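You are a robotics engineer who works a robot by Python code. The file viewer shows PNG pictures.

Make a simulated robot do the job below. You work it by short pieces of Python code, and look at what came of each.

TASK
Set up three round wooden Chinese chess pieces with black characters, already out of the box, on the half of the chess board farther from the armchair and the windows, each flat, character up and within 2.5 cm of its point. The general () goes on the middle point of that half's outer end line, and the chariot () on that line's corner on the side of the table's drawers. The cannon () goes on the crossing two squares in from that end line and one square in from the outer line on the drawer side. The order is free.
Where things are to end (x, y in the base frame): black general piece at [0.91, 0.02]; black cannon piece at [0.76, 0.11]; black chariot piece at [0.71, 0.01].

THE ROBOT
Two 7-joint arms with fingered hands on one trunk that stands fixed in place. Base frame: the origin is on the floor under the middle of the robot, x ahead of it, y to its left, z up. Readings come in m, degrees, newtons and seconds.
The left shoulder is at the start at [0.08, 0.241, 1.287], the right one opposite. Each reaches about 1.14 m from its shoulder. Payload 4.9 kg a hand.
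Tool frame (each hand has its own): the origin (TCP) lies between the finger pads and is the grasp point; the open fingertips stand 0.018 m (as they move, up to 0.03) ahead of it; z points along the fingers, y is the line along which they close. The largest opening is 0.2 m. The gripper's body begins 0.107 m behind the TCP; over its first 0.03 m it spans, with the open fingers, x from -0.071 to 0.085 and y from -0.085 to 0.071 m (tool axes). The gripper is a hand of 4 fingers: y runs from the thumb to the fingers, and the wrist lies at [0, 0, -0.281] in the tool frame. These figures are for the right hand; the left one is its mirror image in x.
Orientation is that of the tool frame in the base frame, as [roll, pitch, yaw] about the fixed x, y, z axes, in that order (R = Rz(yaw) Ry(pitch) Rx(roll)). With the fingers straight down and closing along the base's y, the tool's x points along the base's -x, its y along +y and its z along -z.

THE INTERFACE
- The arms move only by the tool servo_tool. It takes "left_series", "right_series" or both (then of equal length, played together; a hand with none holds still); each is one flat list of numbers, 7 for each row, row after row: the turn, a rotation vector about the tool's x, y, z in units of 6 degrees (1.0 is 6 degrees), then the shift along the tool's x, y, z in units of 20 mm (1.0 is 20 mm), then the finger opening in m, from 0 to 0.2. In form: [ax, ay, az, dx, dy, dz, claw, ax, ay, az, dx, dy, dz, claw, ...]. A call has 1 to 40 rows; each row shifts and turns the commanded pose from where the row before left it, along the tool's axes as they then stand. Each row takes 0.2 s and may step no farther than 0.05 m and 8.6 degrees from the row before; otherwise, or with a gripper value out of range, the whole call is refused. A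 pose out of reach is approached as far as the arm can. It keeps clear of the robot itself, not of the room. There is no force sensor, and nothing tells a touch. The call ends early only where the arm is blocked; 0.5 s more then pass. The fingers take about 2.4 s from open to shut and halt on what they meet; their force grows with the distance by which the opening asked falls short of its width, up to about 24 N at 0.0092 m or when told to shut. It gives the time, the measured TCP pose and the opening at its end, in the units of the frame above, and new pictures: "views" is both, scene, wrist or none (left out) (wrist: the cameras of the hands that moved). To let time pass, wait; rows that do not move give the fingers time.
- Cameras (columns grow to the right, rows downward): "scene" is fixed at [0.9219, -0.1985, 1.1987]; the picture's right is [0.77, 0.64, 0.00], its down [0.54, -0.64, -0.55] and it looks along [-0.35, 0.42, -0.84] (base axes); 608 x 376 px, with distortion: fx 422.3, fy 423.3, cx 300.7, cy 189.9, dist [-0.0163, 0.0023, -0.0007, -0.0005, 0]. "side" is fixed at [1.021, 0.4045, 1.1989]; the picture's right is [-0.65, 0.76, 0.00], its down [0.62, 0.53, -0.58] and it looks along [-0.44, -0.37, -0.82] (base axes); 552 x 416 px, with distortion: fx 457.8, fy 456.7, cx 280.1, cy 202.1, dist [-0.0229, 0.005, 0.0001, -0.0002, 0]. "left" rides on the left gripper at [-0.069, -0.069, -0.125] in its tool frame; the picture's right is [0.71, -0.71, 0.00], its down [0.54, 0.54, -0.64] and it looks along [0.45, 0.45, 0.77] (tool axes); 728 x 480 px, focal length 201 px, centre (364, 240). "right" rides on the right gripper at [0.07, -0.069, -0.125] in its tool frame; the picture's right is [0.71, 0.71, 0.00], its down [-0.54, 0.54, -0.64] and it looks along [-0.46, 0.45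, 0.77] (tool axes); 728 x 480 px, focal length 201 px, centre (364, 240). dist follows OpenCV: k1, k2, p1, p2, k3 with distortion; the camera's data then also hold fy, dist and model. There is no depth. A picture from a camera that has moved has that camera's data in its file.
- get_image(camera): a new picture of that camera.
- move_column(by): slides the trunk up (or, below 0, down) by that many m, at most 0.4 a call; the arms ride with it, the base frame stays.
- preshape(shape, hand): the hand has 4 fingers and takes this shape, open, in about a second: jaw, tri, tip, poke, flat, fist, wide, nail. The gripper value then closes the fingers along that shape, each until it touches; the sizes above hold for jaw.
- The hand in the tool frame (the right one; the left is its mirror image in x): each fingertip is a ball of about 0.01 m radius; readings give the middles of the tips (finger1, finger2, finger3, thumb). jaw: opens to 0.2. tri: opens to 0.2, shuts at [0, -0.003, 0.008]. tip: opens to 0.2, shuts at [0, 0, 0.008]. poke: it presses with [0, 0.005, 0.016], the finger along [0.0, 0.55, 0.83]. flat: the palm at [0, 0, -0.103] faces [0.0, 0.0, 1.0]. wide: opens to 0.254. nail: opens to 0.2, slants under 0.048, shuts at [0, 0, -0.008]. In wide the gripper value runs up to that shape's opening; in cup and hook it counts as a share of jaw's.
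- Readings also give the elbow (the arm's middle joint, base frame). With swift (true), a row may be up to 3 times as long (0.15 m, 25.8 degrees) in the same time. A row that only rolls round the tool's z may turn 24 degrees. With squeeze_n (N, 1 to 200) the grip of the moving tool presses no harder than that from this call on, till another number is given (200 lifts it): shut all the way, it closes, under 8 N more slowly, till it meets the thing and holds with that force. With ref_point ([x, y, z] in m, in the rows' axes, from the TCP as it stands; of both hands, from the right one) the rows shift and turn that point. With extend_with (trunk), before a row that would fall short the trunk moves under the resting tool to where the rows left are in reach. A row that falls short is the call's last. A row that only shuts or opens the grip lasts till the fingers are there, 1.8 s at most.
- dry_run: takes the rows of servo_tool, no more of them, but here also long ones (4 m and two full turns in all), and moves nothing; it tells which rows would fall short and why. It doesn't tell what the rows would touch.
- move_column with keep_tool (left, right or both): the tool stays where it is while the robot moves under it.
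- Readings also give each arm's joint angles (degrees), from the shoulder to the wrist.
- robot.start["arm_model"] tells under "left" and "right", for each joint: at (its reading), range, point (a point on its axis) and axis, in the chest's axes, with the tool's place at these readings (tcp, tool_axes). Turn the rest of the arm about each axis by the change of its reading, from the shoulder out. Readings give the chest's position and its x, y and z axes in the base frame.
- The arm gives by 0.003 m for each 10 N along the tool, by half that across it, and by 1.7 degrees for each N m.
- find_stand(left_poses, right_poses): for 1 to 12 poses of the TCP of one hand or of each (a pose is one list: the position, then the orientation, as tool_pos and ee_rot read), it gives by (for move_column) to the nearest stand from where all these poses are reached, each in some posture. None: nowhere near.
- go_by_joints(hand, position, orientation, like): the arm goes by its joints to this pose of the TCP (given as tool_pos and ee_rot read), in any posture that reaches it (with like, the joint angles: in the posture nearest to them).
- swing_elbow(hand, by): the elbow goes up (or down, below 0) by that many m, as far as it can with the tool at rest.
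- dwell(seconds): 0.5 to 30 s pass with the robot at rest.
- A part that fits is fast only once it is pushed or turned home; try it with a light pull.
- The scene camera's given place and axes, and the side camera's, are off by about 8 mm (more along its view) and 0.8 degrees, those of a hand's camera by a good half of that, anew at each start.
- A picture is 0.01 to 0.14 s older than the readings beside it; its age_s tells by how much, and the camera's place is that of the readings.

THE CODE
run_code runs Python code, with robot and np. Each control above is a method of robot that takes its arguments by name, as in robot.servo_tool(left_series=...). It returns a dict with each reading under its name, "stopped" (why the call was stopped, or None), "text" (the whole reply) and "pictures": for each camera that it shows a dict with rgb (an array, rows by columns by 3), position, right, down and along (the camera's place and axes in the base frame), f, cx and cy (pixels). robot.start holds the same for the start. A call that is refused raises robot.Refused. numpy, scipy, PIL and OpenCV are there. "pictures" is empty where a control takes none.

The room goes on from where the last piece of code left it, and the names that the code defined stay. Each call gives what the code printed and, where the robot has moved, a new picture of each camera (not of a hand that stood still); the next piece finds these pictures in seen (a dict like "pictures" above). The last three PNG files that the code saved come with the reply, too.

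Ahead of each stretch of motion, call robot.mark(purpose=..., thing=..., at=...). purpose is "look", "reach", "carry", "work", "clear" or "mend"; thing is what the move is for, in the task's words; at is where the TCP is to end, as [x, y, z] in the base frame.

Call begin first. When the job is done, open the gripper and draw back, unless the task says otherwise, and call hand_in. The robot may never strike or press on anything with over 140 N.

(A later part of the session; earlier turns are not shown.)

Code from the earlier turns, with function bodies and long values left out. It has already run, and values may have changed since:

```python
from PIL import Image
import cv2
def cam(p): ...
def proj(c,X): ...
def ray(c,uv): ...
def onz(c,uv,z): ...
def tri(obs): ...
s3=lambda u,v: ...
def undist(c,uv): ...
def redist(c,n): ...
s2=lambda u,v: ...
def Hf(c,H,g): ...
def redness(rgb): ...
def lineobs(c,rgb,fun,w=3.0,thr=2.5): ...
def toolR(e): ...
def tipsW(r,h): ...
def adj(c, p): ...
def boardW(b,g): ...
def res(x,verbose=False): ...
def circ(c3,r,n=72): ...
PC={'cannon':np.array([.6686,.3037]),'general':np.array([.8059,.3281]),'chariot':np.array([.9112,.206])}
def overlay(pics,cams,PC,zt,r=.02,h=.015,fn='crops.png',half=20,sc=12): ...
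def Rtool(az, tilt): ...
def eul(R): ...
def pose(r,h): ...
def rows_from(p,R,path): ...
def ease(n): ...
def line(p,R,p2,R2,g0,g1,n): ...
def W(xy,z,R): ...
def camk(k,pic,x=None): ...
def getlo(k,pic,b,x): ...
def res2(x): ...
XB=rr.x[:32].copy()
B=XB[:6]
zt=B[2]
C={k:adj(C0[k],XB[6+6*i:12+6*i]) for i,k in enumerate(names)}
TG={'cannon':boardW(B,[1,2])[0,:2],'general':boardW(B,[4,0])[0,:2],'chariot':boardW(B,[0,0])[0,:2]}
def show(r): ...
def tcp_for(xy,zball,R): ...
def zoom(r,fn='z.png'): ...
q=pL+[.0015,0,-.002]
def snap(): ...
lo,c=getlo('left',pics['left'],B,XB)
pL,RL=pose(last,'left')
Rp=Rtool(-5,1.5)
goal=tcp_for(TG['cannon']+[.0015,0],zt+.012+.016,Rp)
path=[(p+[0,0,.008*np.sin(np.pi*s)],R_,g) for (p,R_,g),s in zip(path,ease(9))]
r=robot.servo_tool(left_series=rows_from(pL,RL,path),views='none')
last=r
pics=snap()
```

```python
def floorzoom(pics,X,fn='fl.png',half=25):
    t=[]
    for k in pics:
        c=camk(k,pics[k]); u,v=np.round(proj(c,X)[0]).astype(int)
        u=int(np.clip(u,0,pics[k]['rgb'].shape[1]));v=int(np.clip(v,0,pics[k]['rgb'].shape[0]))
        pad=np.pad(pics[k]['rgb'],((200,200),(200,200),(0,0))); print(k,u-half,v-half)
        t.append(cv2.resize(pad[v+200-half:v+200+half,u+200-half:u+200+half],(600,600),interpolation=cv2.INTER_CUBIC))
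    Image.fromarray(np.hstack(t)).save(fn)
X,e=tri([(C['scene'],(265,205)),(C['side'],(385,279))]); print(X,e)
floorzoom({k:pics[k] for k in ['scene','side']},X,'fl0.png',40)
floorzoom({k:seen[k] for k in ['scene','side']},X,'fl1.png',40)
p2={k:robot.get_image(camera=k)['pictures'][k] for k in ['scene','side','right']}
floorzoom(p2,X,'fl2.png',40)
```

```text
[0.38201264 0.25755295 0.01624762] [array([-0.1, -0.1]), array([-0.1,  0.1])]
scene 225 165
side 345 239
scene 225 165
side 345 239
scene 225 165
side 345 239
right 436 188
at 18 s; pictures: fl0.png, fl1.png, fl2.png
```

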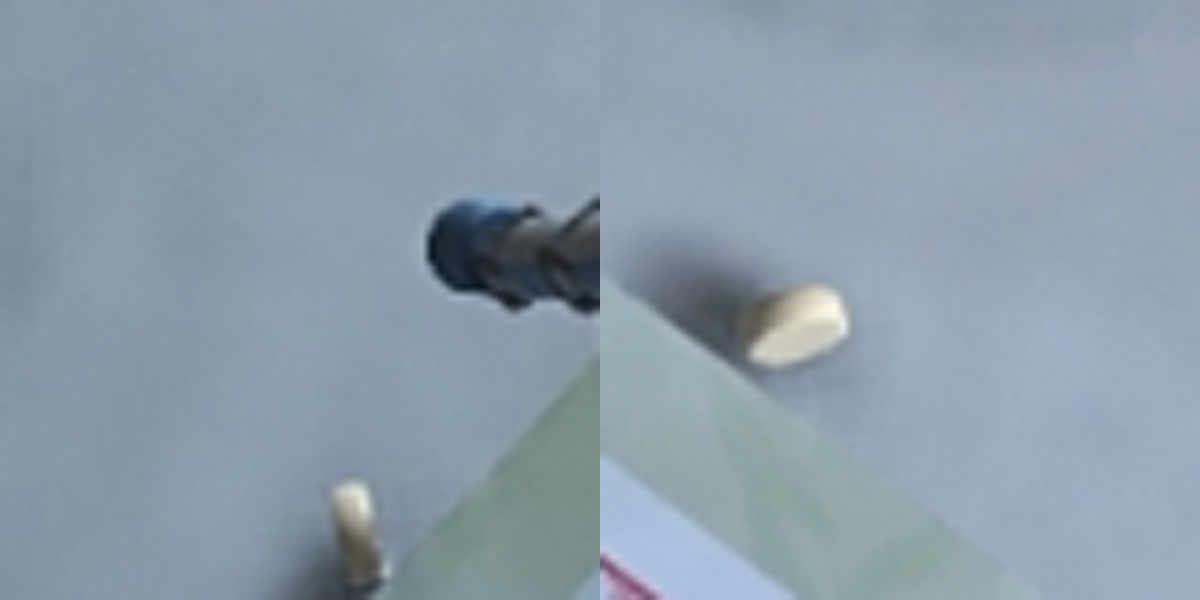

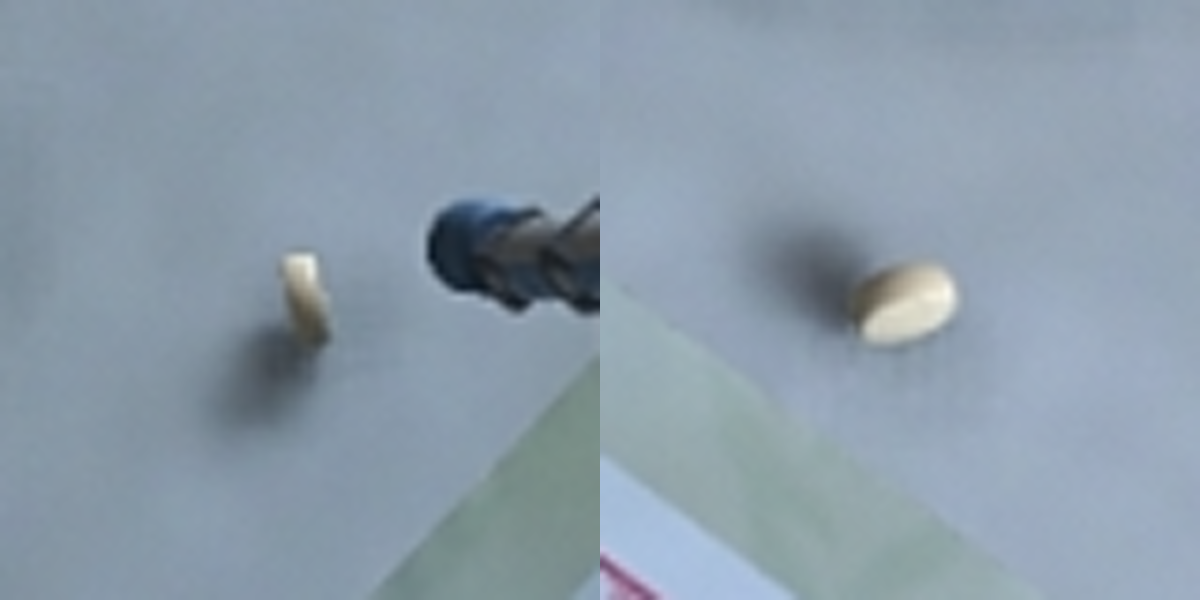

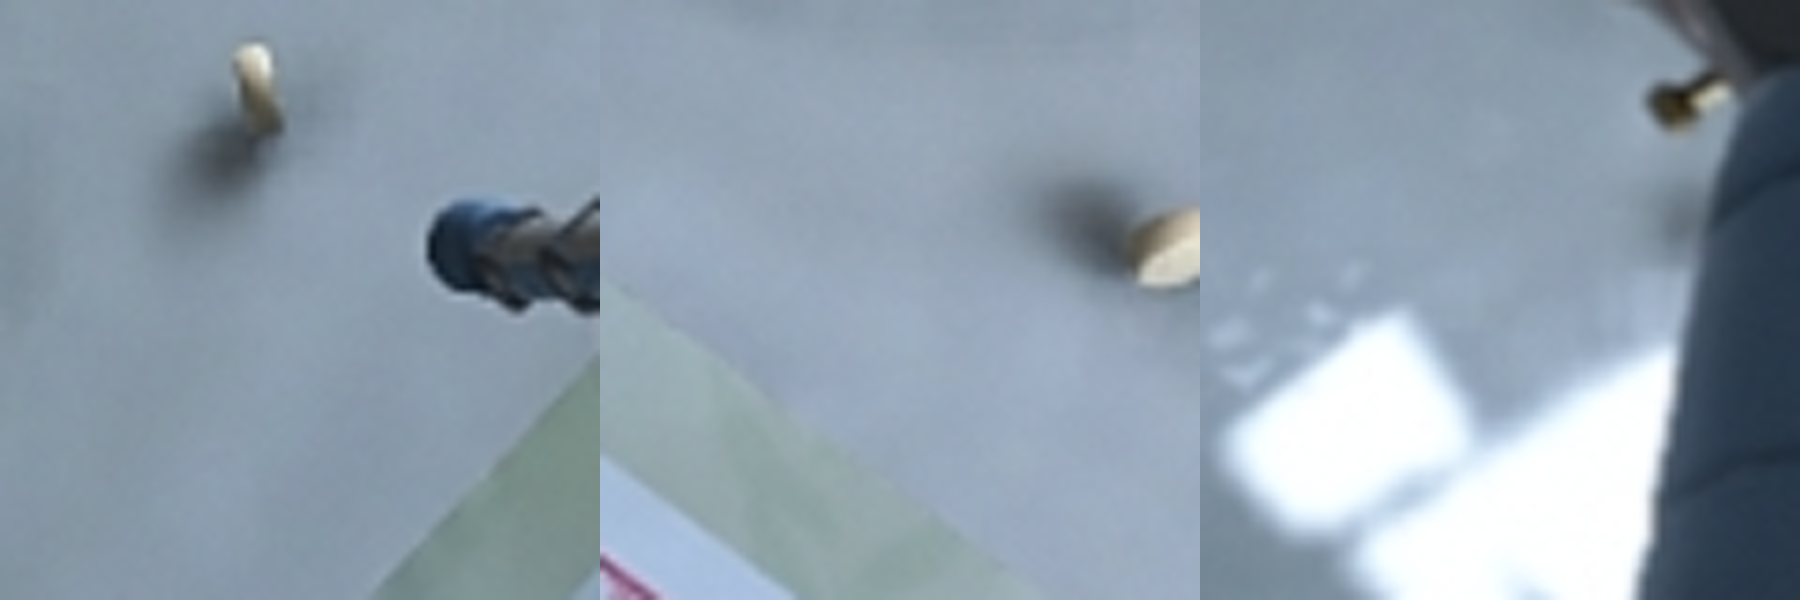

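```python
def findp(pic,k,X,half=30):
    c=C[k]; u,v=np.round(proj(c,X)[0]).astype(int); a=pic['rgb'][v-half:v+half,u-half:u+half].astype(float)
    m=((a[...,0]-a[...,2])>8)&(a.sum(2)>250); yy,xx=np.nonzero(m)
    return (xx.mean()+u-half,yy.mean()+v-half) if len(xx) else None
X=np.array([.29,.325,.02])
rs={k:robot.get_image(camera=k) for k in ['scene','side']}; p3={k:v['pictures'][k] for k,v in rs.items()}
print([v['taken'] for v in rs.values()])
for nm,pp in [('p2',p2),('p3',p3)]:
    uv=[findp(pp[k],k,X,22) for k in ['scene','side']]; print(nm,uv)
    if None not in uv: print(tri([(C['scene'],uv[0]),(C['side'],uv[1])]))
floorzoom(p3,X,'fl2.png',20)
Image.fromarray(p3['scene']['rgb']).resize((1216,752),Image.LANCZOS).save('a.png');Image.fromarray(p3['side']['rgb']).resize((1104,832),Image.LANCZOS).save('b.png')
```

```text
['', '']
p2 [(np.float64(258.5263157894737), np.float64(174.57894736842104)), (np.float64(421.88157894736844), np.float64(271.14473684210526))]
(array([0.29472519, 0.32586451, 0.027708  ]), [array([0.5, 0.7]), array([ 0.6, -0.7])])
p3 [(np.float64(258.6111111111111), np.float64(174.72222222222223)), (np.float64(421.88), np.float64(271.09333333333336))]
(array([0.2949472 , 0.32574712, 0.0276712 ]), [array([0.4, 0.6]), array([ 0.6, -0.6])])
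scene 238 156
side 402 250
at 18 s; pictures: fl2.png, a.png, b.png
```

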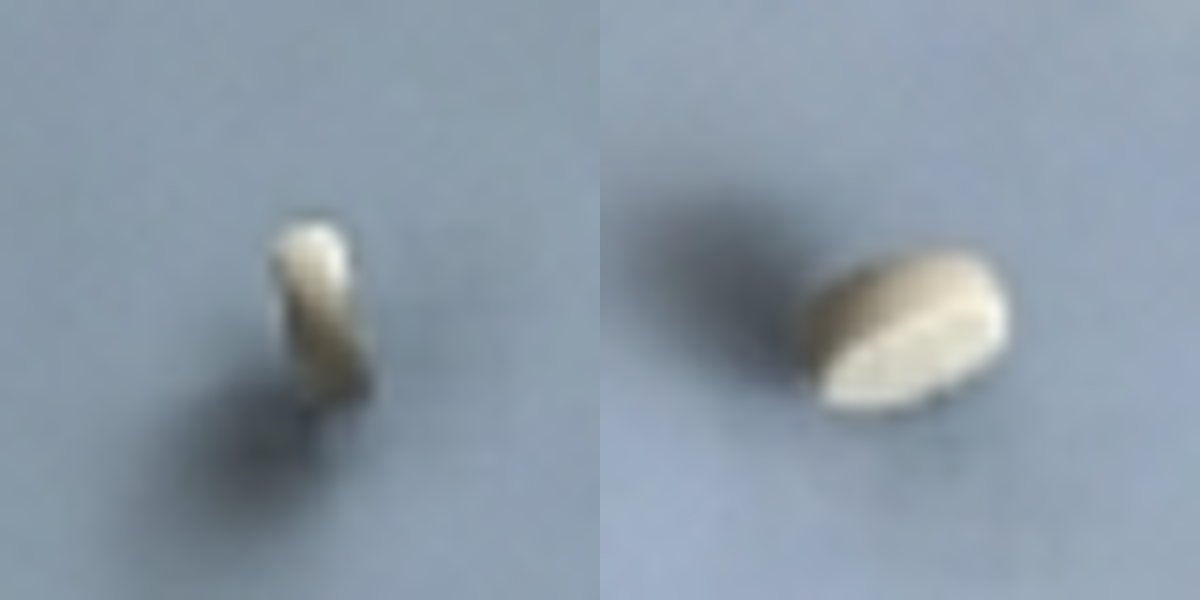

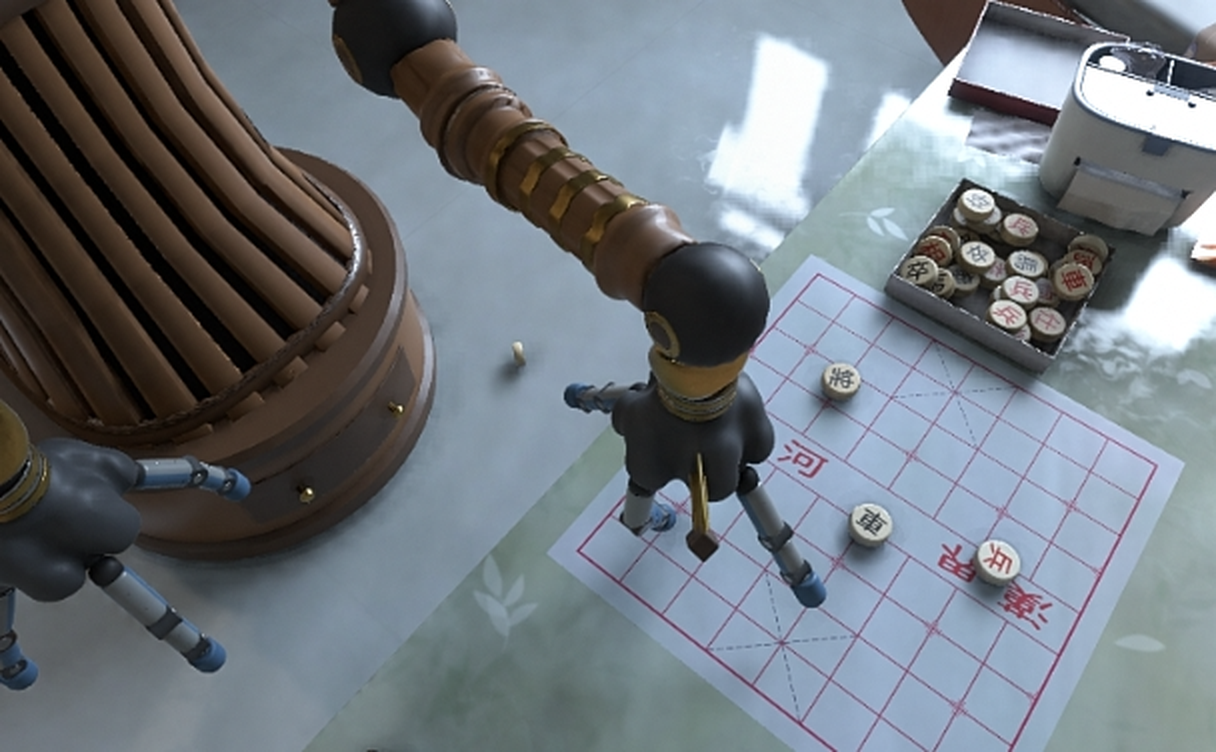

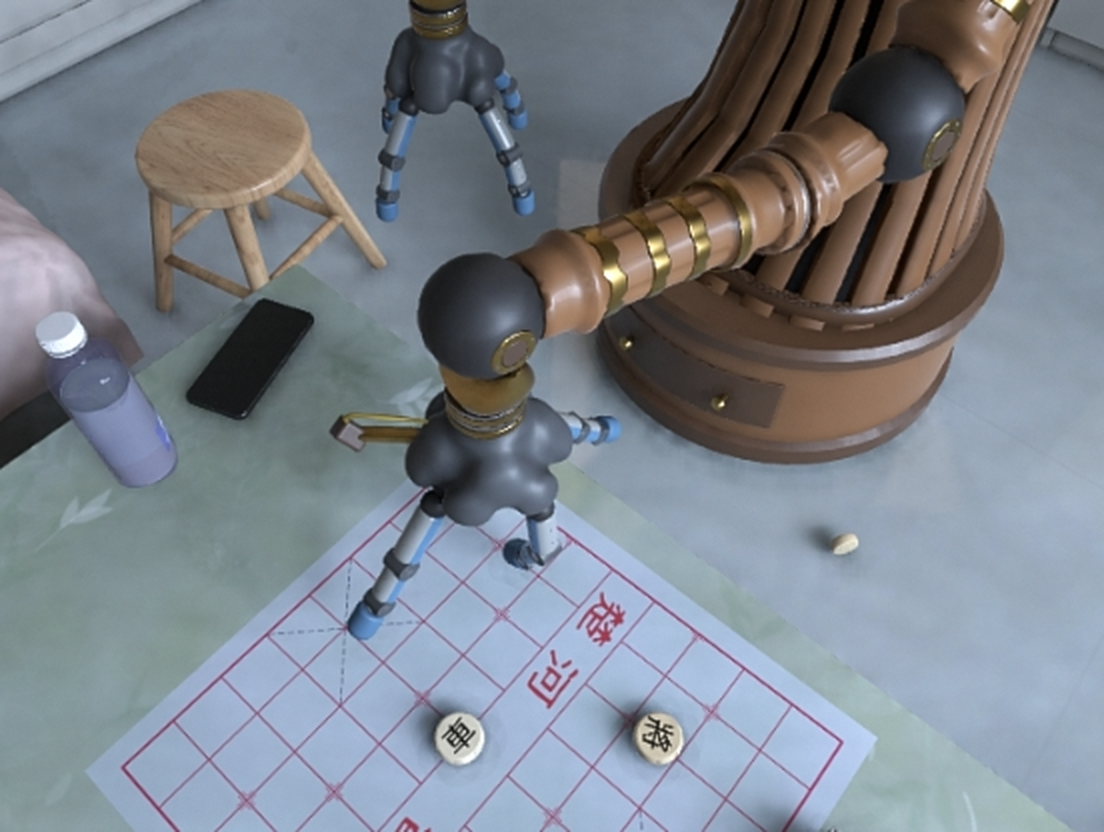

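```python
robot.mark(purpose="reach",thing="black general piece",at=[float(PC['general'][0]),float(PC['general'][1]),float(zt+.017)])
r=robot.preshape(shape='jaw',hand='left'); last=r; show(r)
pL,RL=pose(last,'left')
Rg=Rtool(-10,0)
goal=np.r_[PC['general'],.485]
path=line(pL,RL,goal,Rg,.2,.056,10)
path=[(p+[0,0,.018*np.sin(np.pi*(i+1)/10)],R_,g) for i,(p,R_,g) in enumerate(path)]
r=robot.servo_tool(left_series=rows_from(pL,RL,path),views='none'); last=r; show(r); print(goal)
r=robot.move_column(by=-.099,keep_tool='left'); last=r; show(r); print(r['trunk travel left (down, up)'])
pics=snap(); zoom(pics)
lo,c=getlo('left',pics['left'],B,XB); print(len(lo),(c['t']-camk('left',pics['left'])['t']).round(4))
overlay(pics,{'left':c},{n:PC[n] for n in ['general']},zt,r=.0195,h=.0135,half=70,sc=7)
```

```text
stopped None
clock 19.0
left_tool_pos [0.7602, 0.11, 0.4673]
left_ee_rot [180.0, 1.6, 174.9]
left_grip_width 0.1906
left_fingertips [[-0.1133, -0.0001, 0.0076], [-0.0004, 0.1039, 0.0105], [0.1098, -0.0003, 0.0085], [0.0, -0.1049, 0.0108]]
left_joint angles [-8.1, 31.6, -4.8, 68.0, 2.4, -97.9, 97.5]
left_elbow [0.3478, 0.1996, 0.7225]
chest position [0.0053, 0.0003, 1.0828]
tips [[0.8732, 0.0998, 0.4629], [0.7701, 0.2134, 0.4568], [0.6511, 0.1194, 0.4557], [0.7512, 0.0055, 0.4565]]
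stopped None
clock 21.7
left_tool_pos [0.8047, 0.3273, 0.4848]
left_ee_rot [-179.9, 0.4, 170.3]
left_grip_width 0.06
left_fingertips [[-0.039, 0.0002, 0.0083], [-0.0007, 0.0377, 0.0077], [0.0385, -0.0003, 0.0082], [0.0008, -0.0404, 0.0076]]
left_joint angles [8.8, 38.5, -3.7, 59.0, 2.6, -96.9, 74.7]
left_elbow [0.3845, 0.2865, 0.7571]
chest position [0.0032, 0.0006, 1.0803]
tips [[0.8432, 0.3209, 0.4768], [0.8118, 0.3643, 0.477], [0.7668, 0.3335, 0.4763], [0.7972, 0.2876, 0.4773]]
[0.80559084 0.32856502 0.485     ]
stopped None
clock 23.9
left_tool_pos [0.8046, 0.3272, 0.4852]
left_ee_rot [-180.0, 0.4, 170.3]
left_grip_width 0.0569
left_fingertips [[-0.0384, -0.0005, 0.0079], [-0.0007, 0.0377, 0.0077], [0.0385, -0.0003, 0.0082], [0.0001, -0.0376, 0.008]]
left_joint angles [9.8, 40.6, -5.1, 69.1, 3.7, -109.0, 75.6]
left_elbow [0.4, 0.2922, 0.6703]
chest position [0.0045, 0.0004, 0.9817]
tips [[0.8424, 0.3202, 0.4776], [0.8117, 0.3642, 0.4775], [0.7667, 0.3334, 0.4767], [0.7982, 0.2901, 0.4772]]
[0.0, 0.84]
52 [ 0.0006 -0.0011 -0.0002]
at 24 s; pictures: scene, right, left, side, z.png, crops.png
```

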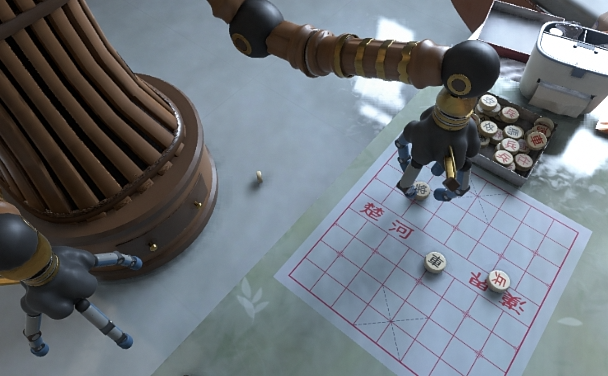

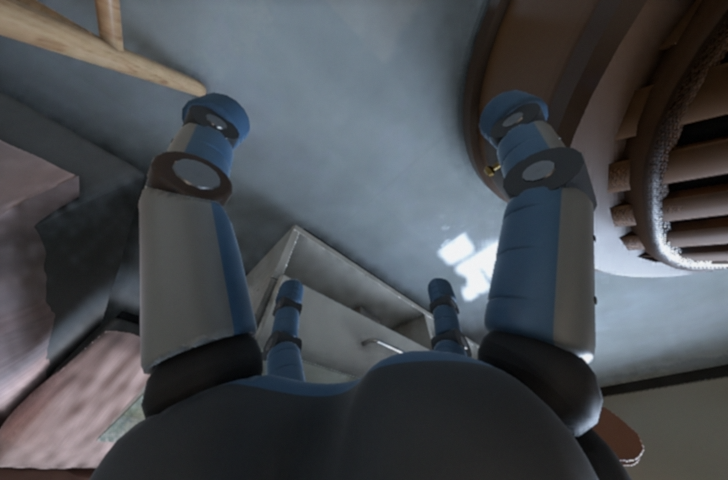

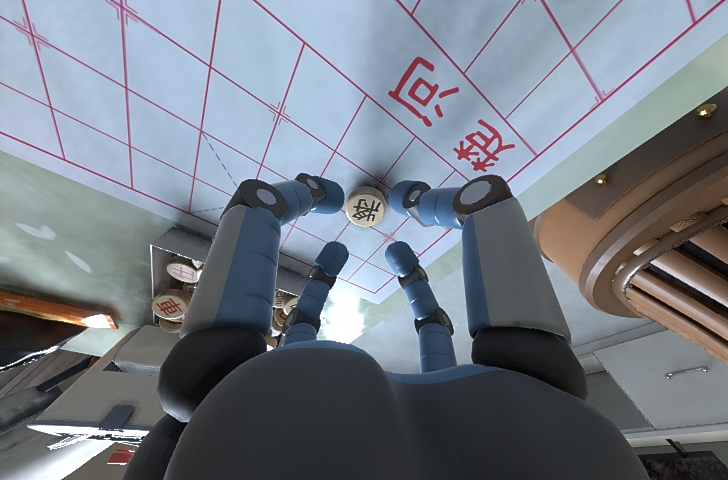

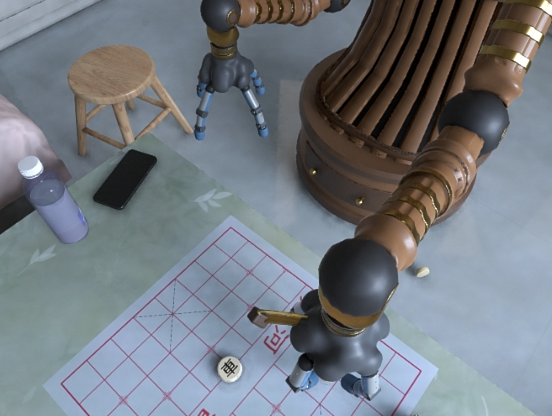

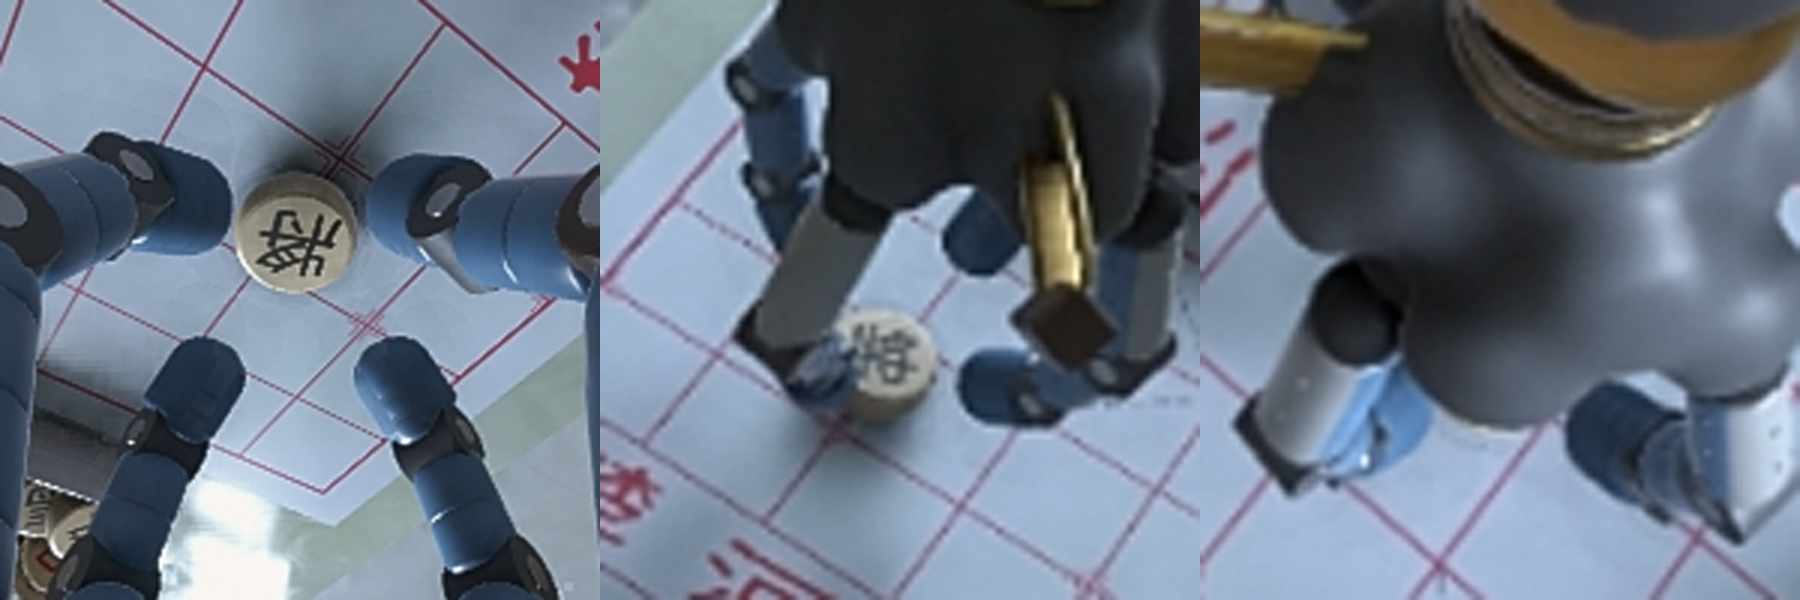

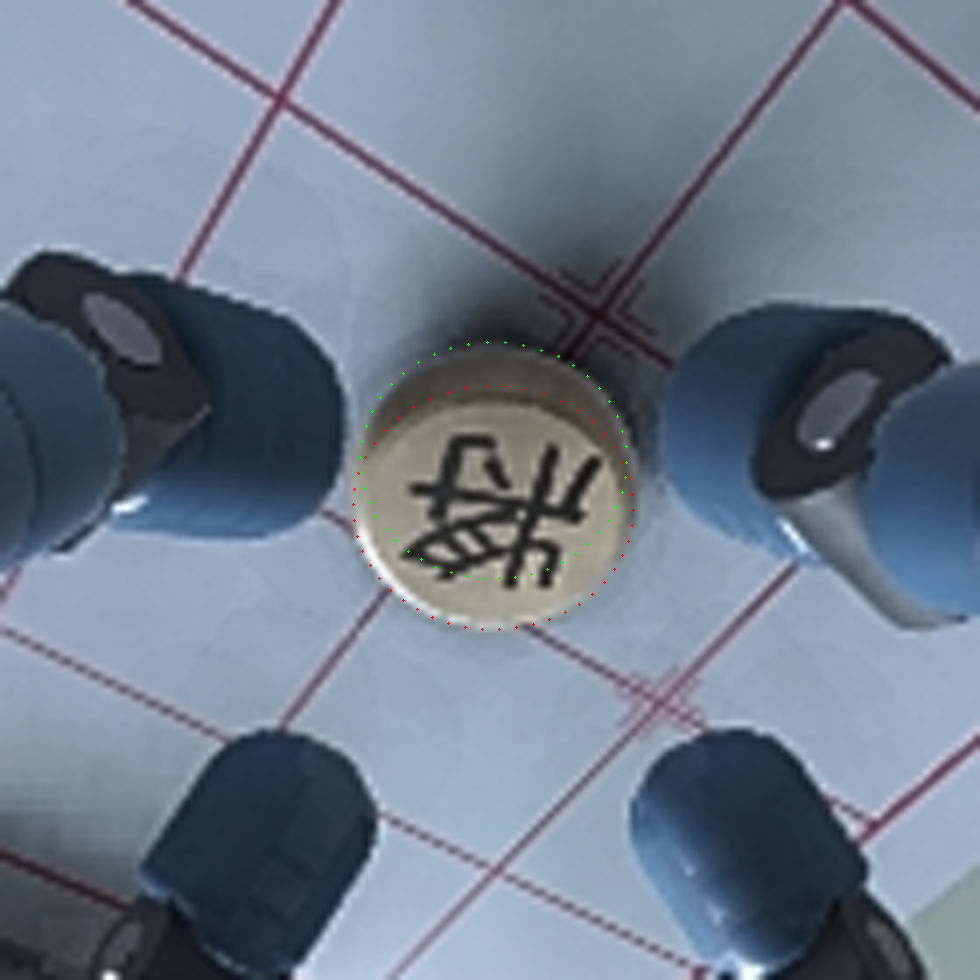

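```python
pL,RL=pose(last,'left')
goal=np.r_[PC['general']+[-.0003,.0005],zt+.0162]
path=line(pL,RL,goal,Rg,.056,.056,5)
r=robot.servo_tool(left_series=rows_from(pL,RL,path),views='none'); last=r; show(r); print(goal)
pics=snap(); zoom(pics)
lo,c=getlo('left',pics['left'],B,XB); print(len(lo),(c['t']-camk('left',pics['left'])['t']).round(4))
```

```text
stopped None
clock 25.3
left_tool_pos [0.8057, 0.3315, 0.4486]
left_ee_rot [179.9, -0.1, 169.9]
left_grip_width 0.0576
left_fingertips [[-0.0384, -0.0005, 0.0079], [-0.0007, 0.0377, 0.0077], [0.0385, -0.0003, 0.0082], [0.0001, -0.0376, 0.008]]
left_joint angles [9.8, 40.1, -5.2, 64.8, 3.2, -104.7, 74.9]
left_elbow [0.399, 0.2928, 0.6669]
chest position [0.0027, -0.0004, 0.9824]
tips [[0.8434, 0.3243, 0.4406], [0.813, 0.3685, 0.441], [0.7677, 0.338, 0.4405], [0.799, 0.2945, 0.4405]]
[0.80529084 0.32906502 0.44657021]
42 [ 0.0016 -0.0013  0.0013]
at 25 s; pictures: scene, left, side, z.png
```

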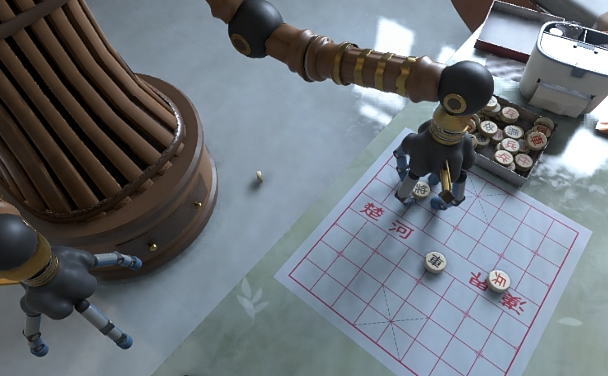

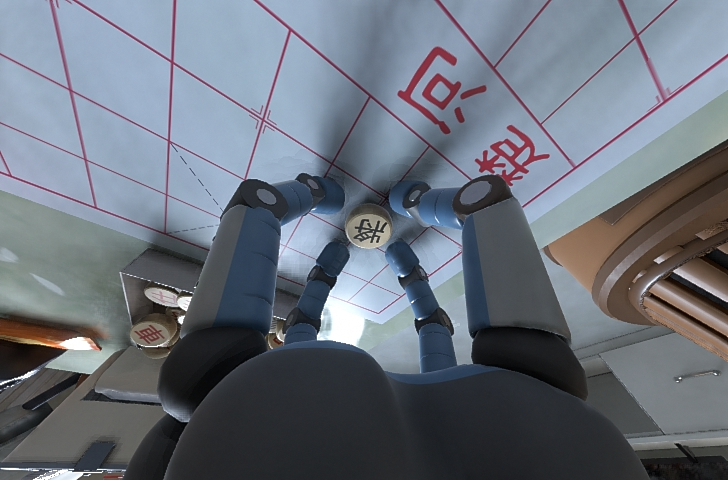

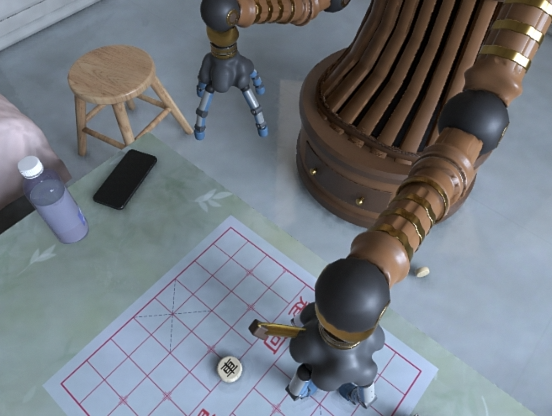

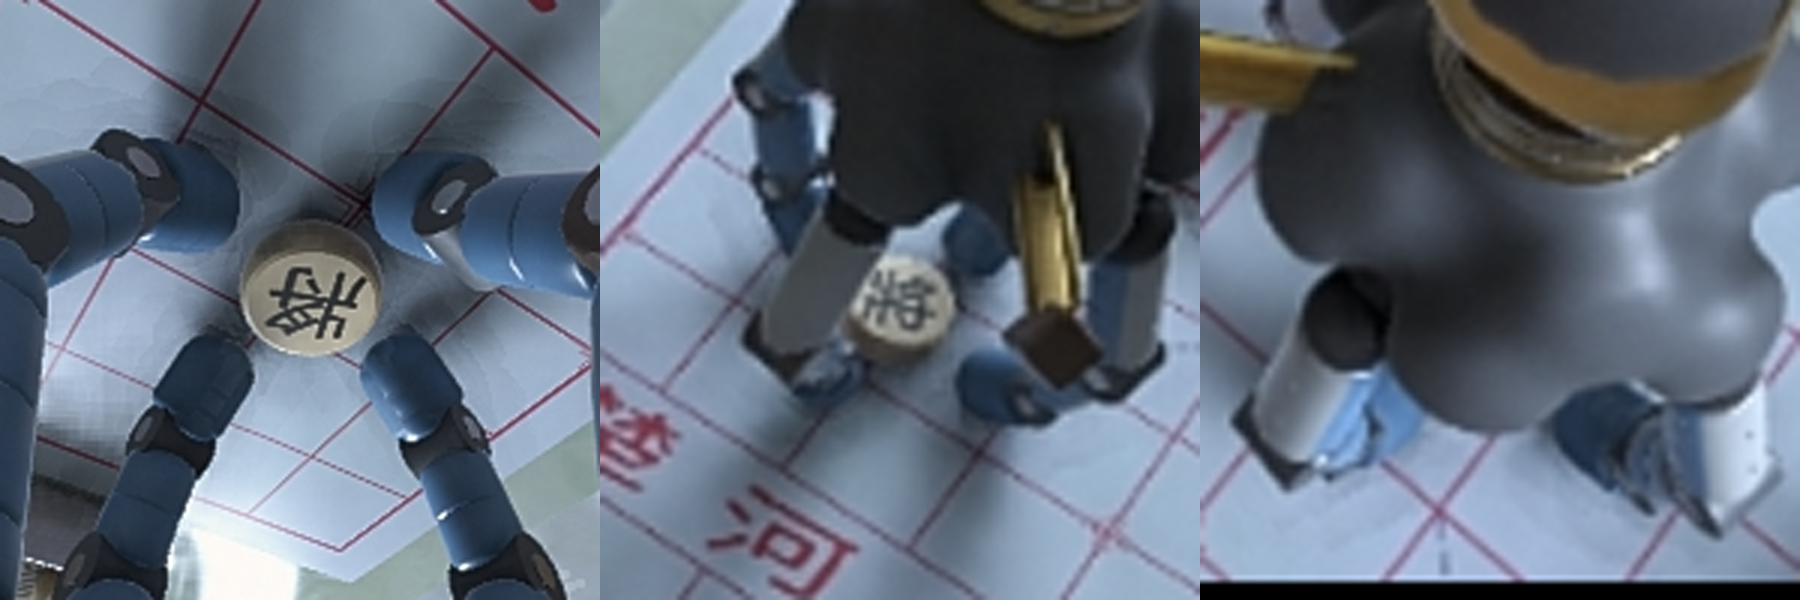

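```python
pL,RL=pose(last,'left')
q=pL+[0,0,.001]
r=robot.servo_tool(left_series=rows_from(pL,RL,[(q,RL,0),(q,RL,0)]),squeeze_n=5,views='none'); last=r; show(r)
pics=snap(); zoom(pics)
lo,c=getlo('left',pics['left'],B,XB); print(len(lo),(c['t']-camk('left',pics['left'])['t']).round(4))
```

```text
stopped None
clock 26.2
left_tool_pos [0.8061, 0.3315, 0.4495]
left_ee_rot [179.9, -0.1, 169.9]
left_grip_width 0.04
left_fingertips [[-0.0296, 0.0005, 0.0085], [0.0011, 0.0315, 0.0092], [0.0293, 0.0001, 0.0087], [0.0003, -0.0302, 0.0081]]
left_joint angles [9.8, 40.2, -5.2, 64.8, 3.2, -104.7, 74.9]
left_elbow [0.399, 0.2928, 0.6669]
chest position [0.0028, -0.0003, 0.9824]
tips [[0.8353, 0.3268, 0.4409], [0.8105, 0.3627, 0.4404], [0.7773, 0.3368, 0.4409], [0.8005, 0.3018, 0.4413]]
10 [0.0001 0.0011 0.0007]
at 27 s; pictures: scene, left, side, z.png
```

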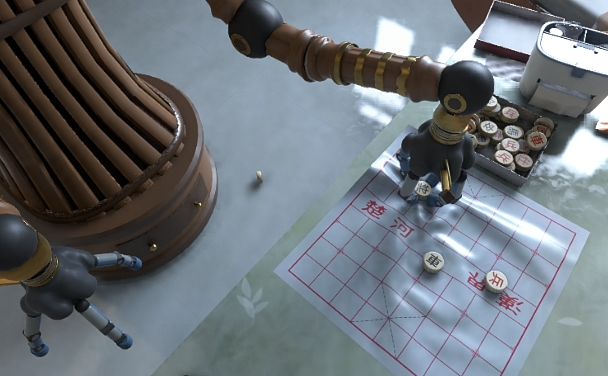

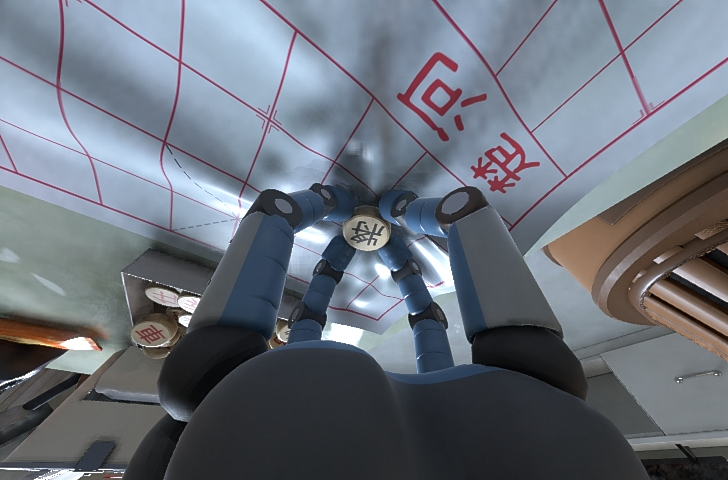

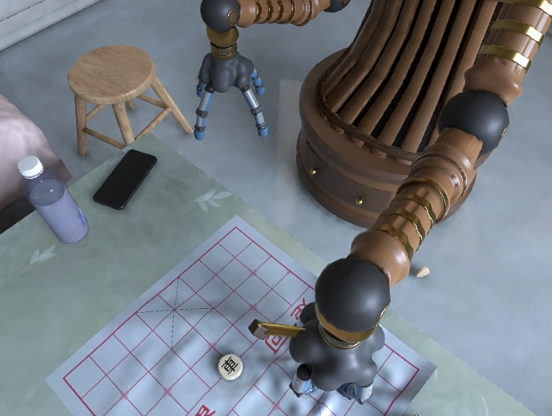

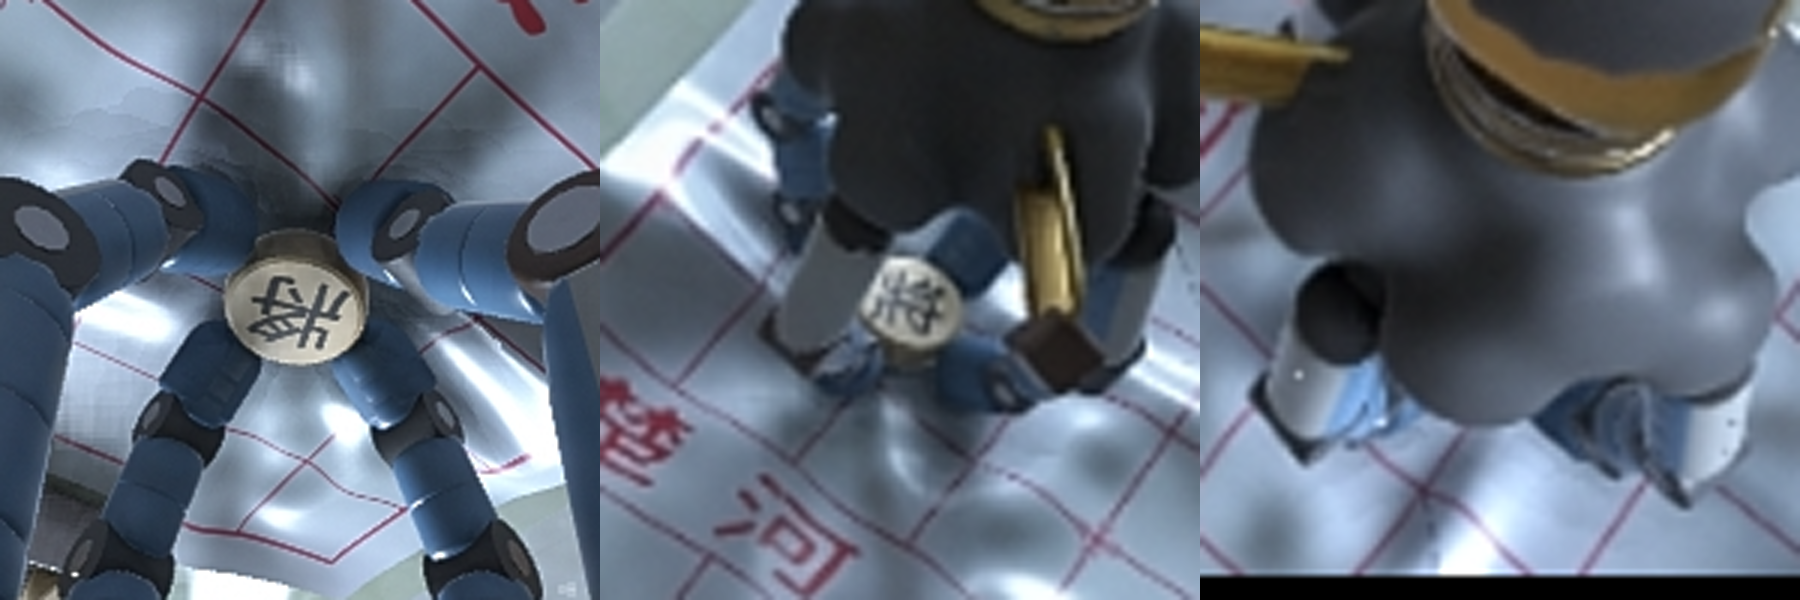

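```python
robot.mark(purpose="carry",thing="black general piece",at=[.906,.016,float(zt+.021)])
pL,RL=pose(last,'left')
path=[(pL+[0,0,d],RL,0) for d in [.002,.006,.011,.015]]
r=robot.servo_tool(left_series=rows_from(pL,RL,path),views='none'); last=r; show(r)
pics=snap(); zoom(pics)
def big(pics,ks=('scene','side'),sc=3):
    for k in ks:
        s=sc if k in('scene','side') else 2
        Image.fromarray(cv2.resize(pics[k]['rgb'],None,fx=s,fy=s,interpolation=cv2.INTER_CUBIC)).save(f'{k}_big.png')
big(pics,('scene','left'))
```

```text
stopped None
clock 28.1
left_tool_pos [0.8047, 0.3288, 0.4619]
left_ee_rot [-180.0, -0.1, 169.9]
left_grip_width 0.0343
left_fingertips [[-0.0277, -0.0002, 0.0079], [-0.0001, 0.0287, 0.009], [0.0277, 0.0, 0.0085], [0.0003, -0.0274, 0.0092]]
left_joint angles [9.7, 40.3, -5.0, 66.4, 3.3, -106.5, 74.9]
left_elbow [0.3968, 0.2912, 0.6702]
chest position [0.0032, -0.0002, 0.9823]
tips [[0.8319, 0.3237, 0.454], [0.8098, 0.357, 0.4529], [0.7774, 0.3337, 0.4534], [0.7996, 0.3019, 0.4527]]
at 29 s; pictures: scene, left, side, z.png, scene_big.png, left_big.png
```

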